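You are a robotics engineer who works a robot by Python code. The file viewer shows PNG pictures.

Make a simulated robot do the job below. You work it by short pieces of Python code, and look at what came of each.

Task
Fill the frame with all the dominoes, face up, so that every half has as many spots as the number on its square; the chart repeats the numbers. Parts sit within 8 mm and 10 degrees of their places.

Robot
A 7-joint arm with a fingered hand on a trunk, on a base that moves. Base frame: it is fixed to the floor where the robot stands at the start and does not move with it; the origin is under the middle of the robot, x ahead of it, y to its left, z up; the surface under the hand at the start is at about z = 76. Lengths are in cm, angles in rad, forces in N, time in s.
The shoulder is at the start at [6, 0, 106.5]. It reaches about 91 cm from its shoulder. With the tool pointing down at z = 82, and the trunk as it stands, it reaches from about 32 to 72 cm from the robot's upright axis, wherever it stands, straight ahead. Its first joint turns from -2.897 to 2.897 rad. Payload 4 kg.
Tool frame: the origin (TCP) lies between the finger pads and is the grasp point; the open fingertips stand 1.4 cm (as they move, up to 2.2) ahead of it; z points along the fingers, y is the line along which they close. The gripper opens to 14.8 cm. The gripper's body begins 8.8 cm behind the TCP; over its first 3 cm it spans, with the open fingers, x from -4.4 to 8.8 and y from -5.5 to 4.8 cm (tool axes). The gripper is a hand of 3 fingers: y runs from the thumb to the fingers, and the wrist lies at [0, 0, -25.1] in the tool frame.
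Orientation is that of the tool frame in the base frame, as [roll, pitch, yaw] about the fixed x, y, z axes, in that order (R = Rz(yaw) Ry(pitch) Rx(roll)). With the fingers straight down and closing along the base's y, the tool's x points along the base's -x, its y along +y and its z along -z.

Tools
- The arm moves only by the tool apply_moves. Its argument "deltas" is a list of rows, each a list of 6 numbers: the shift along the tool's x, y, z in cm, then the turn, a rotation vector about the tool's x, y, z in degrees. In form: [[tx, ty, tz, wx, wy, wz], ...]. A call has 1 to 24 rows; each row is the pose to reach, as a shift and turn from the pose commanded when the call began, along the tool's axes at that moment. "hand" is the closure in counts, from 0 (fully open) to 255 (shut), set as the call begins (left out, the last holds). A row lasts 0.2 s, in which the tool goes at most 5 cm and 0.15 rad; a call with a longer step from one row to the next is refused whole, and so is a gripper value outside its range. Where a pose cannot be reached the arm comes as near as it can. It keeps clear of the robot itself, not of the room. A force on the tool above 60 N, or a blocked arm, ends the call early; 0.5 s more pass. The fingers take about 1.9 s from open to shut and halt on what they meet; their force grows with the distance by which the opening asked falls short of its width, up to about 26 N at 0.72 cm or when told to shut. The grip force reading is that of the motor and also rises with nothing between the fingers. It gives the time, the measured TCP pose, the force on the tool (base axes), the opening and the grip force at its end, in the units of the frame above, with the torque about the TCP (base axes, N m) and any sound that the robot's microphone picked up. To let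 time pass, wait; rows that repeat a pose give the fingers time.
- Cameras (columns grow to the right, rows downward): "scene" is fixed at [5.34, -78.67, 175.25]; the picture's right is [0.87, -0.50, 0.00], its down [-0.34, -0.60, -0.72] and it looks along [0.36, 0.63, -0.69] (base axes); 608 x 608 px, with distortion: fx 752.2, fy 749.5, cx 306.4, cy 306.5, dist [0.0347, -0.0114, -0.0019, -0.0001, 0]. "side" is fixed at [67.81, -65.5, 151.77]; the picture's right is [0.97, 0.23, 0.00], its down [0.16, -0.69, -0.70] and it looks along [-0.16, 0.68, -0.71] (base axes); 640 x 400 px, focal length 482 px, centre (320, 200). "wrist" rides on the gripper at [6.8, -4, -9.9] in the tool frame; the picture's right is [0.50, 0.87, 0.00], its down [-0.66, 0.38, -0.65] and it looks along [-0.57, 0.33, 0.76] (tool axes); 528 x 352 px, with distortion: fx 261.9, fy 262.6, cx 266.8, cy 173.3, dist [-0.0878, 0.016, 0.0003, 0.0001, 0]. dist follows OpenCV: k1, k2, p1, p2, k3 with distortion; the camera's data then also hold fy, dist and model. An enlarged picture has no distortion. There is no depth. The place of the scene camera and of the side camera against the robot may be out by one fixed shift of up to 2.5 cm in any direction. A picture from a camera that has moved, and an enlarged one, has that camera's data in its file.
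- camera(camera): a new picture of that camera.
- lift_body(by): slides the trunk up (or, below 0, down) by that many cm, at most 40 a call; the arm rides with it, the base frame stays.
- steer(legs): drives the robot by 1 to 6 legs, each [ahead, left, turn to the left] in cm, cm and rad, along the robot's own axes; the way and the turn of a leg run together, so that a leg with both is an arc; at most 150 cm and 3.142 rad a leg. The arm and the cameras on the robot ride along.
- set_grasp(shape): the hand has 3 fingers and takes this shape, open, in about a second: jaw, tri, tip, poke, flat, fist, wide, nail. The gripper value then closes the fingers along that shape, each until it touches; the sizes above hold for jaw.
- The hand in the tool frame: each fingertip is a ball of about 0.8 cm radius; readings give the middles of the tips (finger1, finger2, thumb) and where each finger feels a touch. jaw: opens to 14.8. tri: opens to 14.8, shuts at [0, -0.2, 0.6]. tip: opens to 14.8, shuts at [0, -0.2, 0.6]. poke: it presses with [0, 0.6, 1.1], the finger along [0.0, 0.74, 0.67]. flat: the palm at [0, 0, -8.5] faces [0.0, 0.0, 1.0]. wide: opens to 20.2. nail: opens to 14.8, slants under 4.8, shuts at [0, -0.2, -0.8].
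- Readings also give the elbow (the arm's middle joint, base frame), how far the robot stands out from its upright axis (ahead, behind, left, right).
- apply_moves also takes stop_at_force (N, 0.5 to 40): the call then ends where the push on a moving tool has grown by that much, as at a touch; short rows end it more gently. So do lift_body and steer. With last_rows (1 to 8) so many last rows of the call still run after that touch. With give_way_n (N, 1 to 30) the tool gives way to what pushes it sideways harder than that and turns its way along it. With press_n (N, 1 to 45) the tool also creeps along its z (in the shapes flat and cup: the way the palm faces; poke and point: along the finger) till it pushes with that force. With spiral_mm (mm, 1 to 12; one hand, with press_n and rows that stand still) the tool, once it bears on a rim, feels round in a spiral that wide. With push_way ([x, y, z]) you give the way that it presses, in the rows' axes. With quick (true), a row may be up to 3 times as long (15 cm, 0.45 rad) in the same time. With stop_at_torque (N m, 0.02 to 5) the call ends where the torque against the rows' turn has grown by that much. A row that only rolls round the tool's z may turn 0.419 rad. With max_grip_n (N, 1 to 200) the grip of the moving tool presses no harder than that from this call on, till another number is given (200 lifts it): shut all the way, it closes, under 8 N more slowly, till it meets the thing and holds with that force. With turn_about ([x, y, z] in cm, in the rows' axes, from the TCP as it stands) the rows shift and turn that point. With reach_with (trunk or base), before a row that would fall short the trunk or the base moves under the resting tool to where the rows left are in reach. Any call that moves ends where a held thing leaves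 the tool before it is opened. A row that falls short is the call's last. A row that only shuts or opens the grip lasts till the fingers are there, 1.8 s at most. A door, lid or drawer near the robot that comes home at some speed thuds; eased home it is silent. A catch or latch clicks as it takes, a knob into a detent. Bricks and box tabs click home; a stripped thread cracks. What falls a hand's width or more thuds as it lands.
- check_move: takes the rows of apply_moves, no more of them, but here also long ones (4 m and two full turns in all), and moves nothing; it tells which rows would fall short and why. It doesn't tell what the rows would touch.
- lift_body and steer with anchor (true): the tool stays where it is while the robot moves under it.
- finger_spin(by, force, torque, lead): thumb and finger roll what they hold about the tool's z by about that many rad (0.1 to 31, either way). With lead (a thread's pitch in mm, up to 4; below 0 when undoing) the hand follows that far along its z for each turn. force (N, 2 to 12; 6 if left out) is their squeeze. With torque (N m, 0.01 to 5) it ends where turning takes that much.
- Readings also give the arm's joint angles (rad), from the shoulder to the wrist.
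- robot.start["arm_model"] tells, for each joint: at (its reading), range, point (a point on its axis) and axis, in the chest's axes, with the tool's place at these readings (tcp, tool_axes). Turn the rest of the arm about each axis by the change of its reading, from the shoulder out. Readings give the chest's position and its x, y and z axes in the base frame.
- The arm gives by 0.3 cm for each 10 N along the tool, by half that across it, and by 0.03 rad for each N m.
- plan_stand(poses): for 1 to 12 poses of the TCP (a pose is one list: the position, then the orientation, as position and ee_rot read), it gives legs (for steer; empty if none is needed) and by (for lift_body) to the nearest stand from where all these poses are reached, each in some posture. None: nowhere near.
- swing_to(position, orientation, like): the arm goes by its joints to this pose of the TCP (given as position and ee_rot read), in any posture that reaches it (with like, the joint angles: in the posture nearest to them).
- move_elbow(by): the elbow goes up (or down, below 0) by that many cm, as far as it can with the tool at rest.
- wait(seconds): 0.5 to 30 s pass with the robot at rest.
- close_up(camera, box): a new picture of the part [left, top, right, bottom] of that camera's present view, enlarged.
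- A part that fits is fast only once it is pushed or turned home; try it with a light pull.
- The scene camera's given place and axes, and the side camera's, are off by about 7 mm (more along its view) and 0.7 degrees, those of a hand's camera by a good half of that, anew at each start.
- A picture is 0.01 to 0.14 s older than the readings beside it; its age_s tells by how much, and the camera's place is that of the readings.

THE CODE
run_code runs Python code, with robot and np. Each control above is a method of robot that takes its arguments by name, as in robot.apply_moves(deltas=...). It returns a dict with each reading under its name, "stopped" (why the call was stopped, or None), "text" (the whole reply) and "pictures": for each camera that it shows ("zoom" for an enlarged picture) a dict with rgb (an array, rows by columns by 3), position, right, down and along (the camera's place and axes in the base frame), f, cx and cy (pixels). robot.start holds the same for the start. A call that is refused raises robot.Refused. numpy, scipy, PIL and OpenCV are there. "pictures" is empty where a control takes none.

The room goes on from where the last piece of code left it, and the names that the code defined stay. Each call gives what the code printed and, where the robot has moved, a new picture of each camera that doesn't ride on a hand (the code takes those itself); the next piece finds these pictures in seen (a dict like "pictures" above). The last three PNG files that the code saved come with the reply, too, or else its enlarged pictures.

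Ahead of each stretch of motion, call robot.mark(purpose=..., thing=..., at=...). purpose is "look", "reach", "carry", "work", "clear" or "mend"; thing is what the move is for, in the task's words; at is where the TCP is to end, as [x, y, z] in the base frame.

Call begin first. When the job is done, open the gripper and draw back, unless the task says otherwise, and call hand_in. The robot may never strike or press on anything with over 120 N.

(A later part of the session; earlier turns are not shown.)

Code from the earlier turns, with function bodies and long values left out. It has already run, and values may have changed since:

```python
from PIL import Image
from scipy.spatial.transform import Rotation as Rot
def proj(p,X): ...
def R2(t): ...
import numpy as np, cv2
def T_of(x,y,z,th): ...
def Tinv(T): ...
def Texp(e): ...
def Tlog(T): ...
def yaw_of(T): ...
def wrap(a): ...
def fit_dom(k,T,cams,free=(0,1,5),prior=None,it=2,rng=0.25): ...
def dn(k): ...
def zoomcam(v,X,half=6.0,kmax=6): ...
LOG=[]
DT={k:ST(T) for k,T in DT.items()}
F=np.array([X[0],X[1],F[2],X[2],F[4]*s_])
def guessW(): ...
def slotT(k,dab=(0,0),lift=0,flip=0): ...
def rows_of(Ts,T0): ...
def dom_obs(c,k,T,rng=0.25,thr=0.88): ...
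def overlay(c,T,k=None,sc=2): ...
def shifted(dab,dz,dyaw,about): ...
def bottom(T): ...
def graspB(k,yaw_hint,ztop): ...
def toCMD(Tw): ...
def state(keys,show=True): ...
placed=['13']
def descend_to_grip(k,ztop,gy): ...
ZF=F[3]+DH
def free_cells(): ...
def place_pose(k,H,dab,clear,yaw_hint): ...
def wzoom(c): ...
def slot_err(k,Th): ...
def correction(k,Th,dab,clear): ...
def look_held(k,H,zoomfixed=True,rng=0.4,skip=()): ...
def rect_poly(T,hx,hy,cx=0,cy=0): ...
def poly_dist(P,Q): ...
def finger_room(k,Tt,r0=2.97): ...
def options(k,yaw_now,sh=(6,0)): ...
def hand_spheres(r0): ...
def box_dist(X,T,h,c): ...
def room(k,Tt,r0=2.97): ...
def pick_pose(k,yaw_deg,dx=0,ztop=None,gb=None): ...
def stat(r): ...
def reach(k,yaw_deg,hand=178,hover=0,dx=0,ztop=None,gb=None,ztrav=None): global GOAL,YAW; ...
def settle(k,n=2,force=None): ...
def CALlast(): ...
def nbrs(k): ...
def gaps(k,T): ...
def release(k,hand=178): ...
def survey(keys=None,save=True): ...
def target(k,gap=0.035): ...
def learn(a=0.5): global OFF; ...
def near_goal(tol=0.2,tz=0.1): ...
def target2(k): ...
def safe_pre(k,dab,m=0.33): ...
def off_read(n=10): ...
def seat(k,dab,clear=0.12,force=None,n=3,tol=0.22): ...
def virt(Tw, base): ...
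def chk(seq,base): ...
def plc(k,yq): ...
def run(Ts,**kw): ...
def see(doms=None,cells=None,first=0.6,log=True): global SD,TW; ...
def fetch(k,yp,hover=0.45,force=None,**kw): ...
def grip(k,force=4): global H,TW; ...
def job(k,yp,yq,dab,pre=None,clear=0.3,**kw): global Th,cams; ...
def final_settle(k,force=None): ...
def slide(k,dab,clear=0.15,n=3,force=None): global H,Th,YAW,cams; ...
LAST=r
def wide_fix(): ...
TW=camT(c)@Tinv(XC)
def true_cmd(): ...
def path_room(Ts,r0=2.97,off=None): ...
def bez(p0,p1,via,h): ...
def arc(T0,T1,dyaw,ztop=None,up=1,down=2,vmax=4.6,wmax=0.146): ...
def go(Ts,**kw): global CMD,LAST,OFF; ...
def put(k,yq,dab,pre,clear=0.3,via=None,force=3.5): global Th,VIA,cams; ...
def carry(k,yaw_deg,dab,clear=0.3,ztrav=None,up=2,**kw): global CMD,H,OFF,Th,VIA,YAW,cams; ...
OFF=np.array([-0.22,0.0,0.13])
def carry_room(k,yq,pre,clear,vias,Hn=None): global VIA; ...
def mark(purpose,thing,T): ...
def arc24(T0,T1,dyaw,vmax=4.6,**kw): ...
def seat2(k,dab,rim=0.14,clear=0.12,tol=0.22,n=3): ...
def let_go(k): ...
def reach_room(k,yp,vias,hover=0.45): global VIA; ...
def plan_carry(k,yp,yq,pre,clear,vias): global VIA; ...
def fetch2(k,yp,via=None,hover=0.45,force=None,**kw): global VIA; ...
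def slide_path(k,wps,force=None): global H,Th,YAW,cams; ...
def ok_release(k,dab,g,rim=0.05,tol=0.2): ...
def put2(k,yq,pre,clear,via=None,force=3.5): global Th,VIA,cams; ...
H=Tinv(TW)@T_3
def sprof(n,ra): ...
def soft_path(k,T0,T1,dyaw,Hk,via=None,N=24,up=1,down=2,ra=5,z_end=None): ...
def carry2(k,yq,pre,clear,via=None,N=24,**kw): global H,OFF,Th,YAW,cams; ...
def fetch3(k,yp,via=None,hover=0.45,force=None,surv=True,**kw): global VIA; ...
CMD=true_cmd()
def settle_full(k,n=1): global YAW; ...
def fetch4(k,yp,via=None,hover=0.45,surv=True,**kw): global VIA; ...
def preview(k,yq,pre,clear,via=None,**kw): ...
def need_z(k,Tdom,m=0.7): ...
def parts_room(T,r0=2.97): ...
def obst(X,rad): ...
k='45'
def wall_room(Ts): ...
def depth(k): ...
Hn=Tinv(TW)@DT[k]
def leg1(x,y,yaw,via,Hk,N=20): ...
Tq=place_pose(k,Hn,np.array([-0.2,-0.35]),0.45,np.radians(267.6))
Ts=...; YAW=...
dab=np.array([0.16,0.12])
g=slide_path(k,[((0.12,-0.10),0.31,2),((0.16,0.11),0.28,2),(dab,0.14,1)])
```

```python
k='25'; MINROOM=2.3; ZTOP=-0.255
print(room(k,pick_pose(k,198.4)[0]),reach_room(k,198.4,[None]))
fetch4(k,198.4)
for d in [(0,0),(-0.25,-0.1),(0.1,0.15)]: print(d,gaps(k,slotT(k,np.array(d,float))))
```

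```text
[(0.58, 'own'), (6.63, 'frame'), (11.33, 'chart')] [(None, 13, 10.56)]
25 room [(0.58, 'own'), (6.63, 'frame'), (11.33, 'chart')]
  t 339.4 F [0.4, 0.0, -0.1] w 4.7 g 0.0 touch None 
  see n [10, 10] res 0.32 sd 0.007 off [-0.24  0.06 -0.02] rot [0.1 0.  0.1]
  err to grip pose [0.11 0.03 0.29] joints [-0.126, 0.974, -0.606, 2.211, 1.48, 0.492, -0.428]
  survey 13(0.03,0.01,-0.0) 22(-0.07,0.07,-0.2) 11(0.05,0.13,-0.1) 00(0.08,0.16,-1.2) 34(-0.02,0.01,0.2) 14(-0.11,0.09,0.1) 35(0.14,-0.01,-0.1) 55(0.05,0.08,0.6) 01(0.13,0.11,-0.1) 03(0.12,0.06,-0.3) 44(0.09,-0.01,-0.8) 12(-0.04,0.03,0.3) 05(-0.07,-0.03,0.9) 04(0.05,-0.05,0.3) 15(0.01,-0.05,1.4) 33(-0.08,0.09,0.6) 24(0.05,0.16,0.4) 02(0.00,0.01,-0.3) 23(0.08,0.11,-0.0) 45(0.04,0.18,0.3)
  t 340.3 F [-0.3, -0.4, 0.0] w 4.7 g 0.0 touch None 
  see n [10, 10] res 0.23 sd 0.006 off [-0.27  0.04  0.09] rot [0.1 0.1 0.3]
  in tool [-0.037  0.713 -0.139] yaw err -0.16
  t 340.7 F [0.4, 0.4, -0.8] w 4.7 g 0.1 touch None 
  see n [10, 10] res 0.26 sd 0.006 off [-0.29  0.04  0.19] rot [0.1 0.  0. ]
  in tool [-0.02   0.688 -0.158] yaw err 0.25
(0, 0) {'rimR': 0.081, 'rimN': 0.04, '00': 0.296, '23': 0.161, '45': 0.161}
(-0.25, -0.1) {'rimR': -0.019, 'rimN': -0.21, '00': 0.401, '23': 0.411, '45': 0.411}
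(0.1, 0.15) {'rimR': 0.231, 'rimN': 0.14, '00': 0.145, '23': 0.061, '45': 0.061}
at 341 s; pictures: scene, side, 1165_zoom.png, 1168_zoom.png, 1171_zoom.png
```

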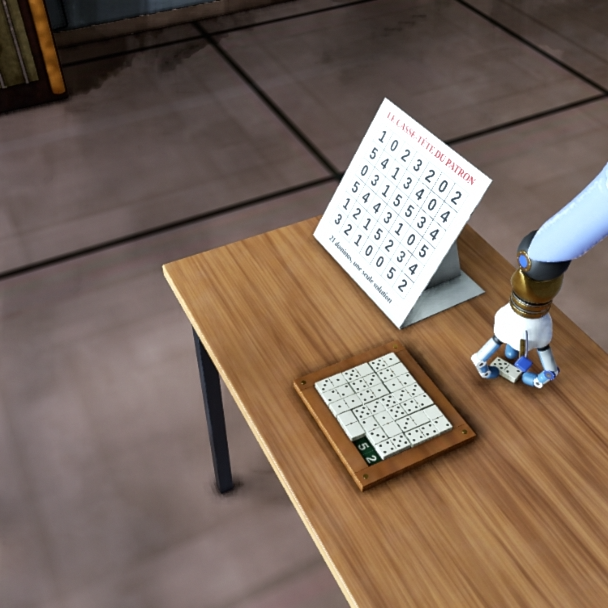

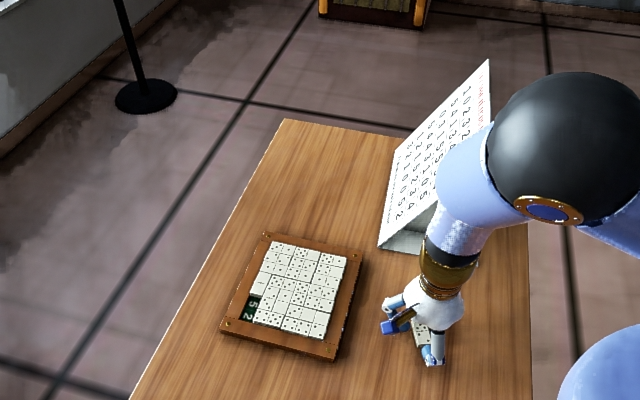

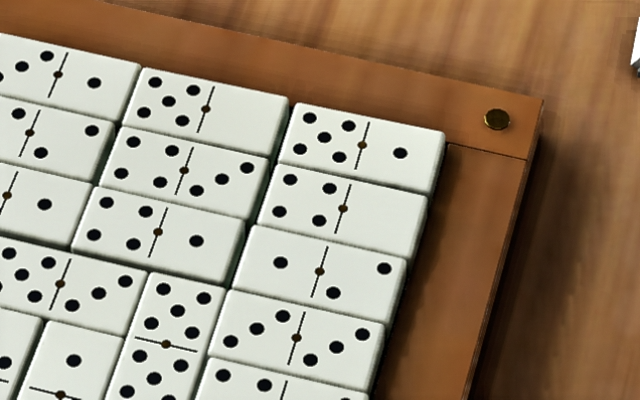

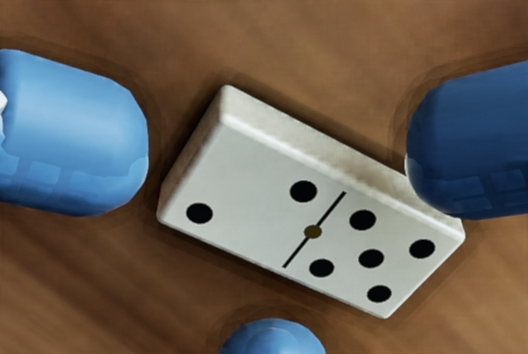

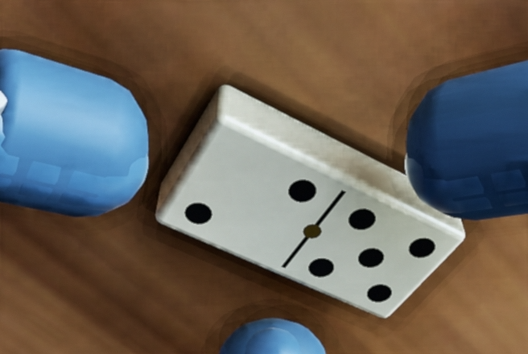

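```python
Tg=CMD.copy(); Tg[2,3]-=0.055
mark('reach',dn(k),Tg); r=go([Tg]); stat(r); see(); Hh=depth(k)
```

```text
t 341.3 F [-0.3, -0.1, -0.6] w 4.7 g 0.1 touch None 
  see n [10, 10] res 0.22 sd 0.006 off [-0.22  0.05  0.13] rot [ 0.1  0.  -0.1]
  wrist-only [ 0.05   0.698 -0.271] [10] 0.48
at 341 s; pictures: scene, side, 1175_zoom.png, 1177_zoom.png
```

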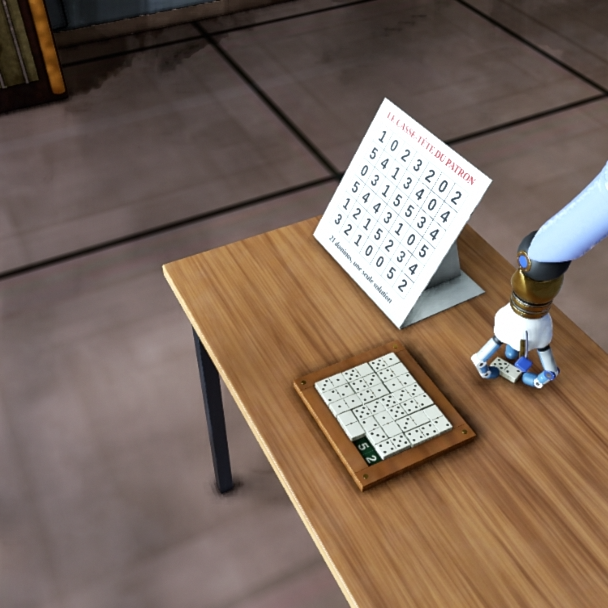

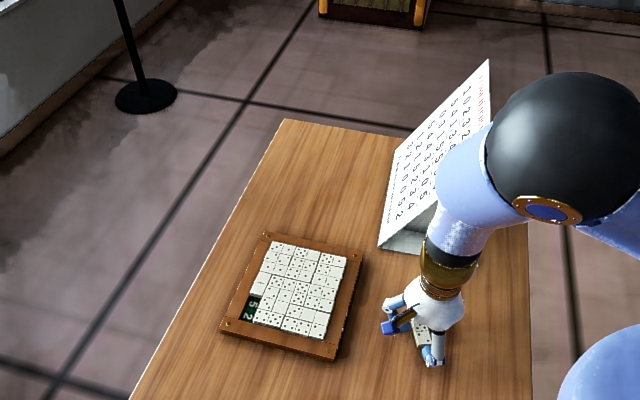

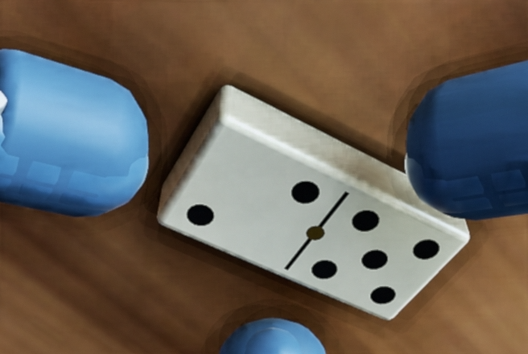

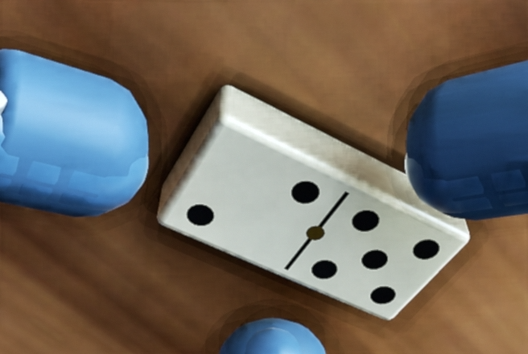

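```python
Th,cams=grip(k,3.7)
if H[2,3]>-0.283 or not LAST.get('touch') or None in LAST['touch']: print('CHECK grip')
else: carry2(k,177.6,(-0.27,-0.12),0.45,N=20,ra=4.5)
```

```text
t 343.0 F [-0.5, 1.0, 0.0] w 2.54 g 4.0 touch [[1.24, 1.09, -0.03], [-1.18, 1.11, 0.06], [0.04, -1.58, -0.14]] 
  see n 0 res None sd 1.0 off [-0.32  0.05  0.09] rot [-0. -0.  0.]
held 25 [7, 6, 3] 2.43 W [ 74.749 -22.042  77.29 ] yaw 108.29 tilt [0.72 0.18] | in tool [-0.023  0.833 -0.251] 89.72
CHECK grip
at 343 s; pictures: scene, side, 1182_zoom.png, 1183_zoom.png, 1184_zoom.png
```

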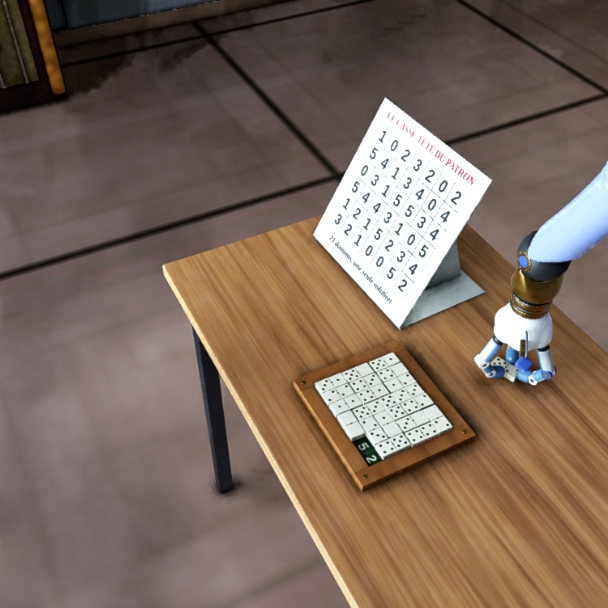

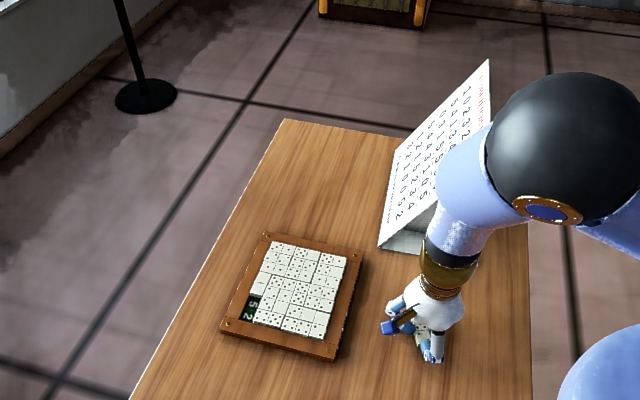

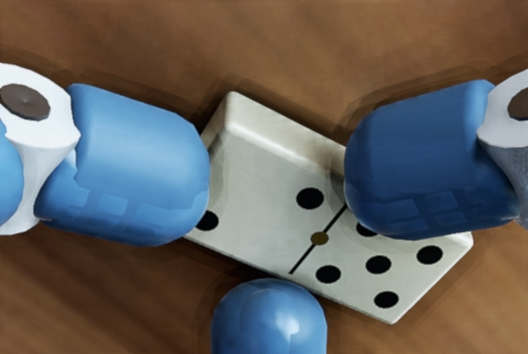

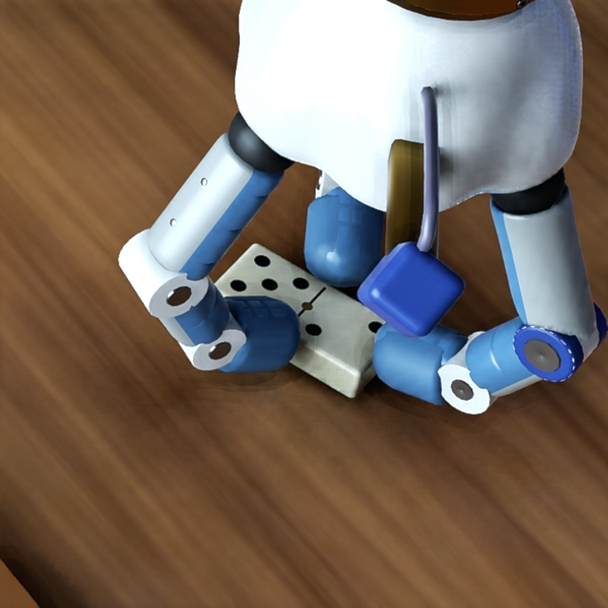

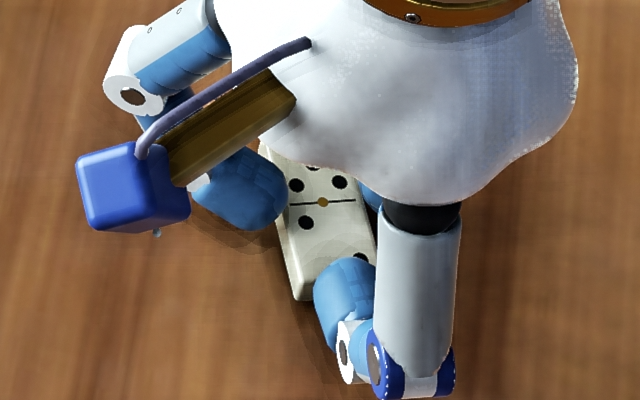

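```python
T0_=T_of(Th[0,3],Th[1,3],77.31,yaw_of(Th))
T_,n_,e_=fit_dom(k,T0_,[cams[0]],free=(0,1,2,5)); print((Tinv(TW)@T_)[:3,3].round(3),n_,e_)
T_2,n_,e_=fit_dom(k,T0_,[cams[0]],free=(0,1,2,3,4,5)); print((Tinv(TW)@T_2).round(3),n_,e_)
T_3,n_,e_=fit_dom(k,T0_,cams[1:],free=(0,1,2,5)); print(T_3[:3,3].round(3),n_,e_, T_[:3,3].round(3))
print(LAST['fingertips'],LAST['position'],LOG[-2][1]['position'])
```

```text
[-0.032  0.838 -0.243] [7] 1.7656530917393105
[[ 0.004  1.    -0.011 -0.011]
 [ 1.    -0.004  0.004  0.821]
 [ 0.004 -0.011 -1.    -0.275]
 [ 0.     0.     0.     1.   ]] [7] 1.0909562620377489
[ 74.714 -22.066  77.322] [6, 3] 1.351763005370718 [ 74.755 -22.035  77.282]
[[1.77, 0.96, -0.77], [-1.76, 0.93, -0.89], [-0.03, -2.14, -0.86]] [75.17, -22.68, 76.96] [75.18, -22.68, 76.96]
at 343 s; pictures: none, as the robot has not moved
```

```python
H=Tinv(TW)@T_2
carry2(k,177.6,(-0.27,-0.12),0.45,N=22,ra=4.5)
```

```text
path: step 2.08 0.023 short 0.0 room 11.25 z [0.2 0.7 1.2 1.5 1.8 2.1 2.4 2.7 3.  3.  3.  3.  3.  3.  3.  3.  3.  3.
 3.  3.  2.5 2.1]
  t 347.8 F [-0.4, -0.2, -0.4] w 2.46 g 3.5 touch [[1.18, 1.13, 0.01], [-1.2, 1.04, -0.05], [0.31, -1.52, -0.03]] 
  see n 96 res 0.45 sd 0.006 off [-0.27  0.11  0.13] rot [-0.1  0.2  0.1]
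held 25 [6, 4, 2] 1.43 W [ 45.263 -25.115  79.332] yaw 87.8 tilt [0.17 0.76] | in tool [ 0.012  0.886 -0.247] 89.64
  slot d [-0.247 -0.011] ang 0.22 bottom z [0.789 0.783 0.847 0.852] tips clear 0.492
  gaps {'rimR': 0.066, 'rimN': -0.216, '00': 0.307, '23': 0.408, '45': 0.408}
at 348 s; pictures: scene, side, 1189_zoom.png, 1190_zoom.png, 1191_zoom.png
```

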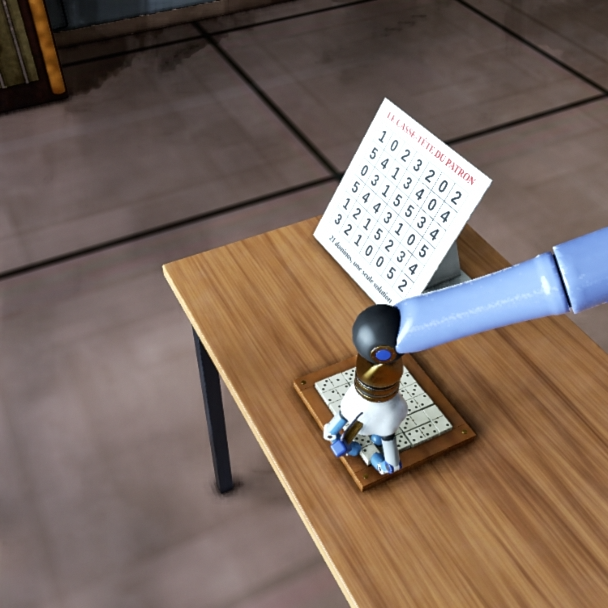

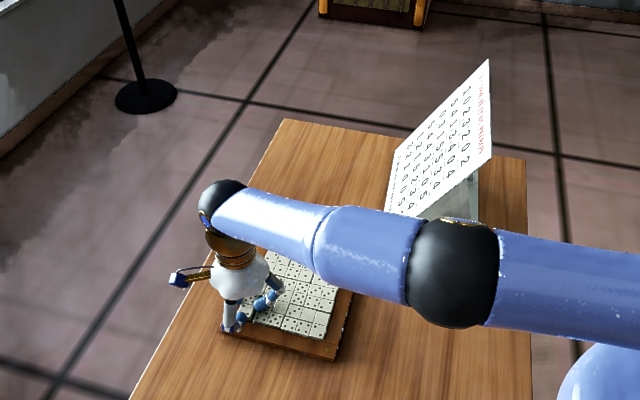

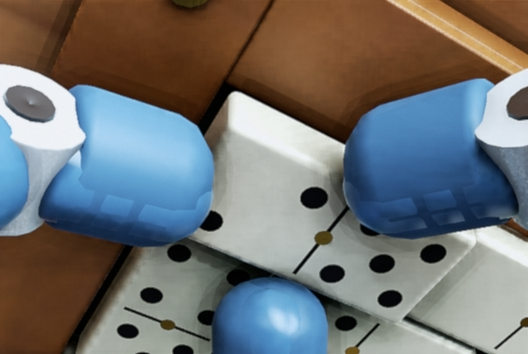

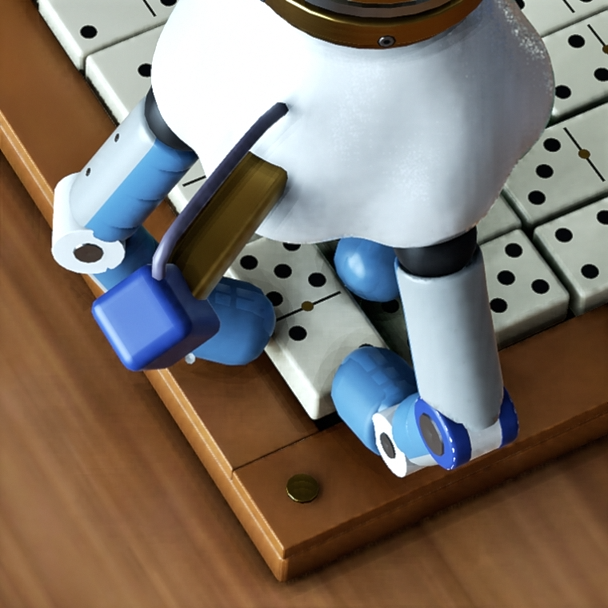

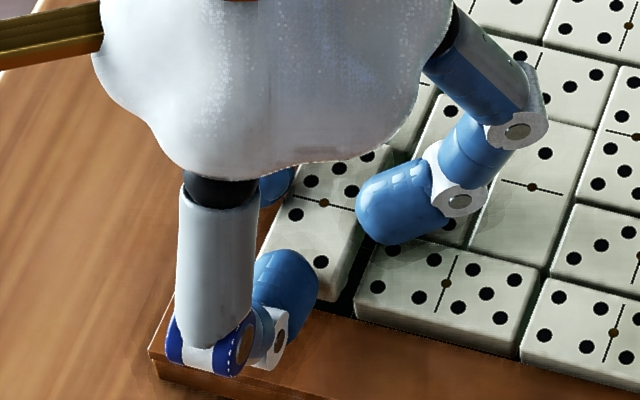

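```python
learn(); dab=np.array([0.13,0.12])
g=slide_path(k,[((0.12,0.11),0.36,3),(dab,0.14,1)]); learn(0.3)
if ok_release(k,dab,g,rim=0.06,tol=0.16): let_go(k)
else: print('CHECK')
```

```text
t 348.9 F [-0.2, 0.8, 0.0] w 2.46 g 3.4 touch [[1.22, 1.1, -0.11], [-1.23, 1.09, 0.02], [0.3, -1.54, -0.13]] 
  see n 83 res 0.45 sd 0.006 off [-0.25  0.15  0.12] rot [-0.1  0.2  0.3]
held 25 [6, 4, 2] 1.46 W [ 45.656 -24.963  78.982] yaw 87.79 tilt [0.23 0.88] | in tool [ 0.015  0.885 -0.253] 89.66
  slot d [0.137 0.155] ang 0.21 bottom z [0.435 0.426 0.501 0.509] tips clear 0.136
  gaps {'rimR': 0.233, 'rimN': 0.169, '00': 0.135, '23': 0.023, '45': 0.023}
  t 350.2 F [0.2, 0.1, 0.0] w 4.6 g 0.0 touch None 
  see n 85 res 0.48 sd 0.006 off [-0.25  0.13  0.13] rot [-0.1  0.2  0.3]
  released 25 [10, 10, 9] 1.06 bottom z [-0.002 -0.002 -0.004 -0.004]
  d [0.12  0.282] ang -1.35 {'rimR': 0.336, 'rimN': 0.104, '00': 0.031, '23': -0.015, '45': 0.043}
at 350 s; pictures: scene, side, a.png
```

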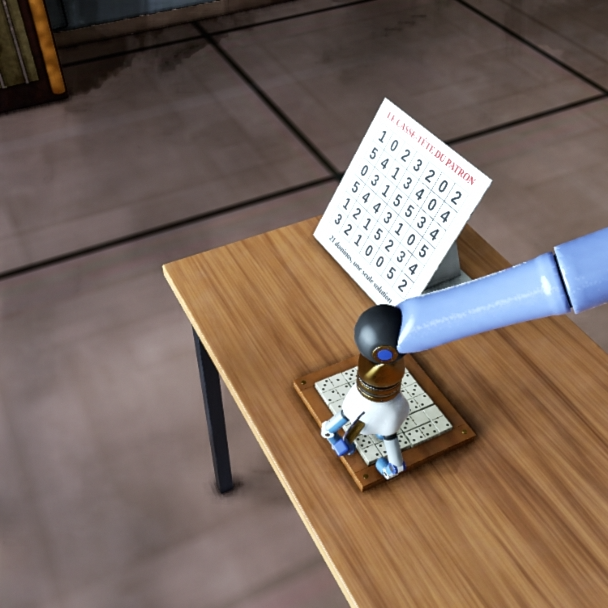

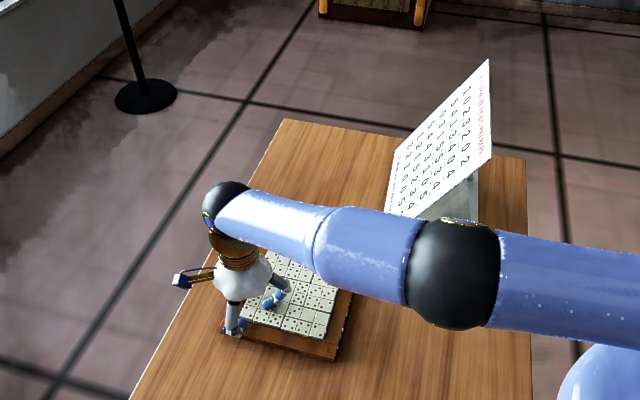

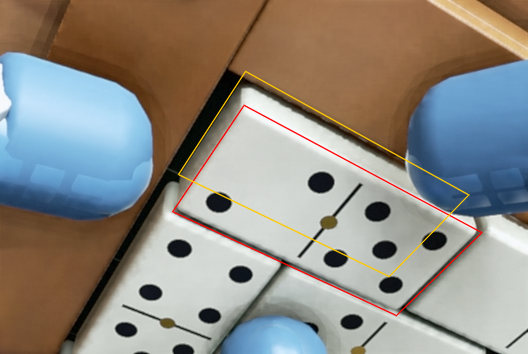

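```python
T1=CMD.copy(); T1[2,3]+=4.0
T2=CMD.copy(); T2[:3,3]=[73,-31,93]
mark('clear','dominoes',T2)
r=run([CMD@Texp(Tlog(Tinv(CMD)@T1)*s) for s in (0.2,0.6,1.0)]); stat(r)
e=Tlog(Tinv(CMD)@T2); Ts=[CMD@Texp(e*s) for s in sprof(10,2.5)]
print(robot.check_move(deltas=rows_of(Ts,CMD))['text'][:24],round(path_room(Ts,r0=8),1))
r=run(Ts,hand=0); stat(r); print(r['position'])
```

```text
t 351.2 F [0.2, 0.2, 0.8] w 4.66 g 0.1 touch None 
every row is in reach
fi 16.4
  t 353.5 F [0.3, 1.0, -0.2] w 14.73 g 0.1 touch None 
[72.95, -31.02, 92.98]
at 354 s; pictures: scene, side
```

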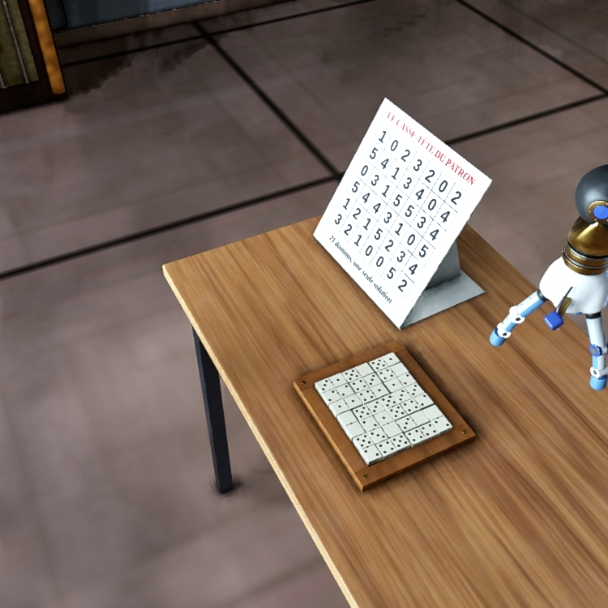

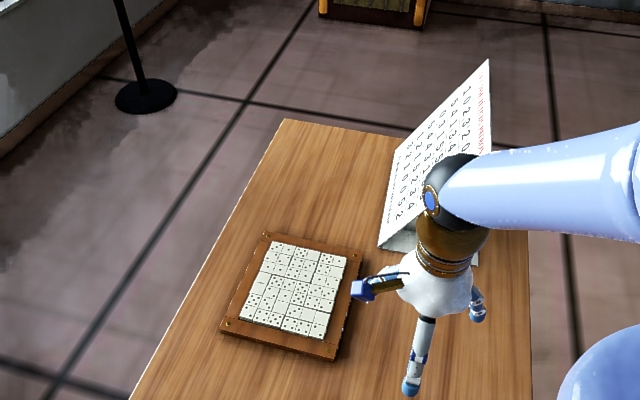

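```python
import cv2
survey()
worst=[]
for q in placed:
    cams_=[zoomcam(v,DT[q][:3,3],5) for v in('side','scene')]
    T_,n_,e_=fit_dom(q,DT[q],cams_,free=(0,1,2,3,4,5)); d,a=slot_err(q,T_); bz=bottom(T_)[:,2]
    worst.append((np.linalg.norm(d),abs(np.degrees(a)),abs(bz).max()))
    print(q,n_,round(e_,2),d.round(2),round(np.degrees(a),1),'z',round(T_[2,3]-ZF,2),'corner z',bz.round(2))
print(len(placed),np.max(worst,0).round(2))
Xc=np.array([F[0],F[1],ZF]); zs=zoomcam('scene',Xc,12.5)
aa,bb=np.meshgrid(np.linspace(10,-10,700),np.linspace(11,-11,770),indexing='ij')
P=np.c_[np.c_[aa.ravel(),bb.ravel()]@R2(F[2]).T+F[:2],np.full(aa.size,ZF)]
uv=np.asarray(proj(zs,P)).reshape(700,770,2).astype(np.float32)
top=cv2.remap(zs['rgb'],uv[...,0],uv[...,1],cv2.INTER_CUBIC); Image.fromarray(top).save('a.png')
ch=robot.close_up(camera='scene',box=[295,90,505,335])['pictures']['zoom']['rgb']; Image.fromarray(ch).save('b.png')
Image.fromarray(zoomcam('side',Xc,11)['rgb']).save('c.png')
```

```text
survey 13(0.03,0.01,-0.0) 22(-0.07,0.07,-0.2) 11(0.05,0.13,-0.1) 00(0.08,0.16,-1.2) 34(-0.02,0.01,0.2) 14(-0.11,0.09,0.1) 35(0.14,-0.01,-0.1) 55(0.05,0.08,0.6) 01(0.13,0.11,-0.1) 03(0.12,0.06,-0.3) 44(0.09,-0.01,-0.8) 12(-0.04,0.03,0.3) 05(-0.07,-0.03,0.9) 04(0.05,-0.05,0.3) 15(0.01,-0.05,1.4) 33(-0.08,0.09,0.6) 24(0.05,0.16,0.4) 02(0.00,0.01,-0.3) 23(0.10,0.11,-0.1) 45(0.05,0.18,0.2) 25(0.12,0.28,-1.4)
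13 [7, 7] 0.77 [0.03 0.01] 0.0 z -0.0 corner z [-0.  0. -0. -0.]
22 [7, 7] 1.01 [-0.07  0.08] -0.2 z -0.01 corner z [-0.01 -0.   -0.01 -0.01]
11 [5, 5] 0.69 [0.05 0.12] -0.1 z -0.0 corner z [-0.  0.  0. -0.]
00 [3, 3] 0.4 [0.08 0.16] -1.2 z -0.0 corner z [-0.  0.  0. -0.]
34 [10, 10] 0.51 [-0.02  0.  ] 0.2 z 0.0 corner z [-0.  0.  0.  0.]
14 [8, 8] 0.79 [-0.11  0.09] 0.2 z -0.0 corner z [-0.  0. -0. -0.]
35 [11, 11] 0.4 [ 0.15 -0.01] -0.1 z 0.0 corner z [-0.   -0.    0.01  0.  ]
55 [13, 13] 0.42 [0.05 0.08] 0.6 z 0.0 corner z [ 0.  0. -0. -0.]
01 [4, 4] 0.47 [0.13 0.11] -0.1 z -0.0 corner z [-0.    0.   -0.   -0.01]
03 [6, 6] 0.46 [0.12 0.06] -0.4 z -0.0 corner z [-0.    0.   -0.   -0.01]
44 [11, 11] 0.71 [ 0.09 -0.01] -0.8 z -0.0 corner z [-0. -0. -0. -0.]
12 [6, 6] 0.45 [-0.03  0.03] 0.2 z 0.0 corner z [ 0.  0. -0.  0.]
05 [8, 8] 0.66 [-0.07 -0.04] 0.9 z -0.0 corner z [-0. -0. -0. -0.]
04 [7, 7] 0.4 [ 0.05 -0.05] 0.3 z 0.0 corner z [ 0.  0. -0. -0.]
15 [9, 9] 0.77 [ 0.01 -0.06] 1.4 z 0.0 corner z [ 0.  0. -0. -0.]
33 [9, 9] 0.39 [-0.07  0.09] 0.6 z -0.0 corner z [ 0.  0. -0. -0.]
24 [9, 9] 0.38 [0.05 0.15] 0.4 z 0.0 corner z [0. 0. 0. 0.]
02 [5, 5] 0.41 [0.   0.01] -0.2 z -0.0 corner z [-0.   -0.   -0.   -0.01]
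23 [8, 8] 0.34 [0.1  0.11] -0.1 z 0.0 corner z [ 0. -0.  0.  0.]
45 [12, 12] 1.02 [0.05 0.19] 0.2 z 0.0 corner z [0. 0. 0. 0.]
25 [10, 10] 0.3 [0.12 0.28] -1.3 z -0.01 corner z [-0.   -0.01 -0.01 -0.  ]
21 [0.3  1.37 0.01]
at 354 s; pictures: a.png, b.png, c.png
```

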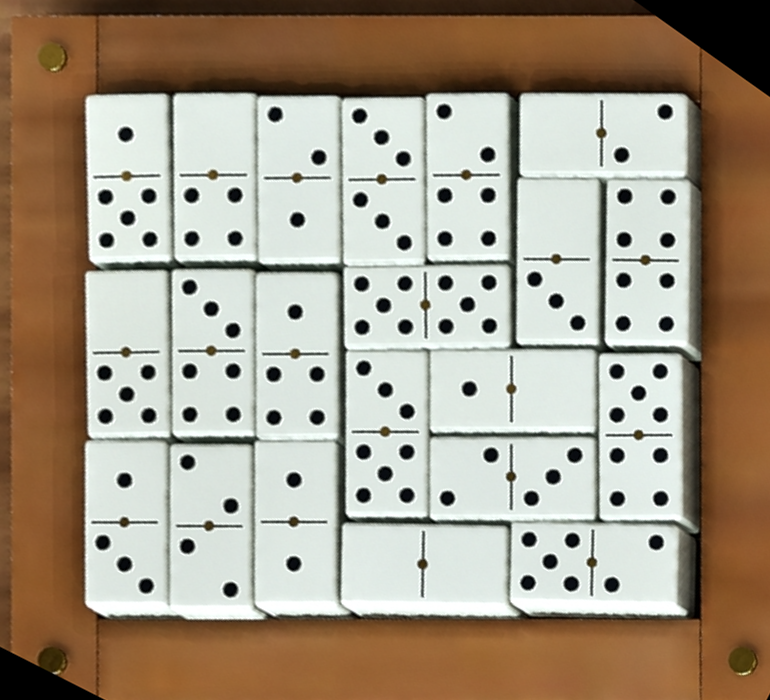

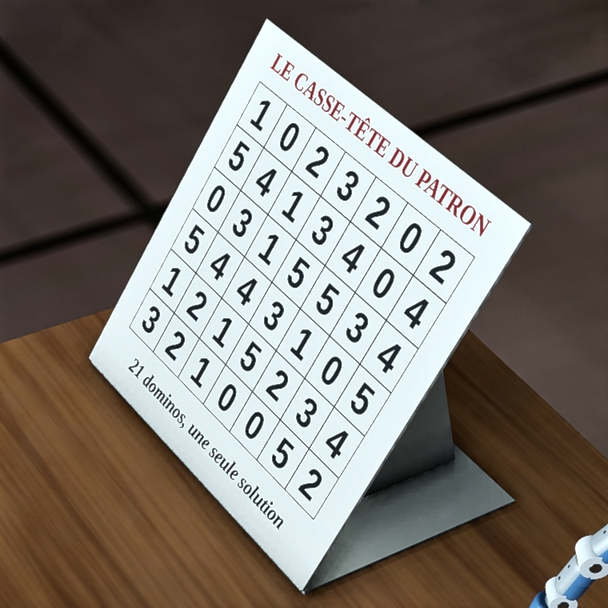

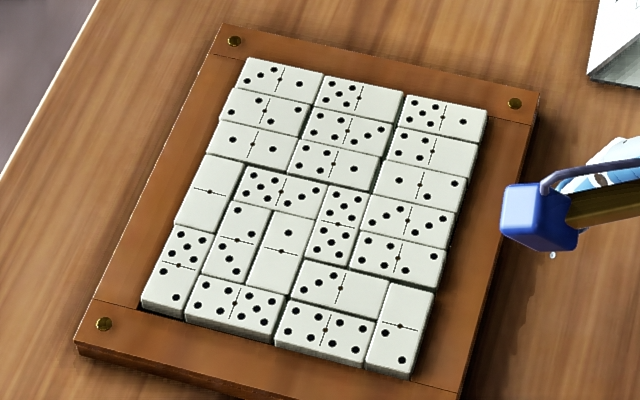

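Request:
hand_in()

```text
Handed in.
```

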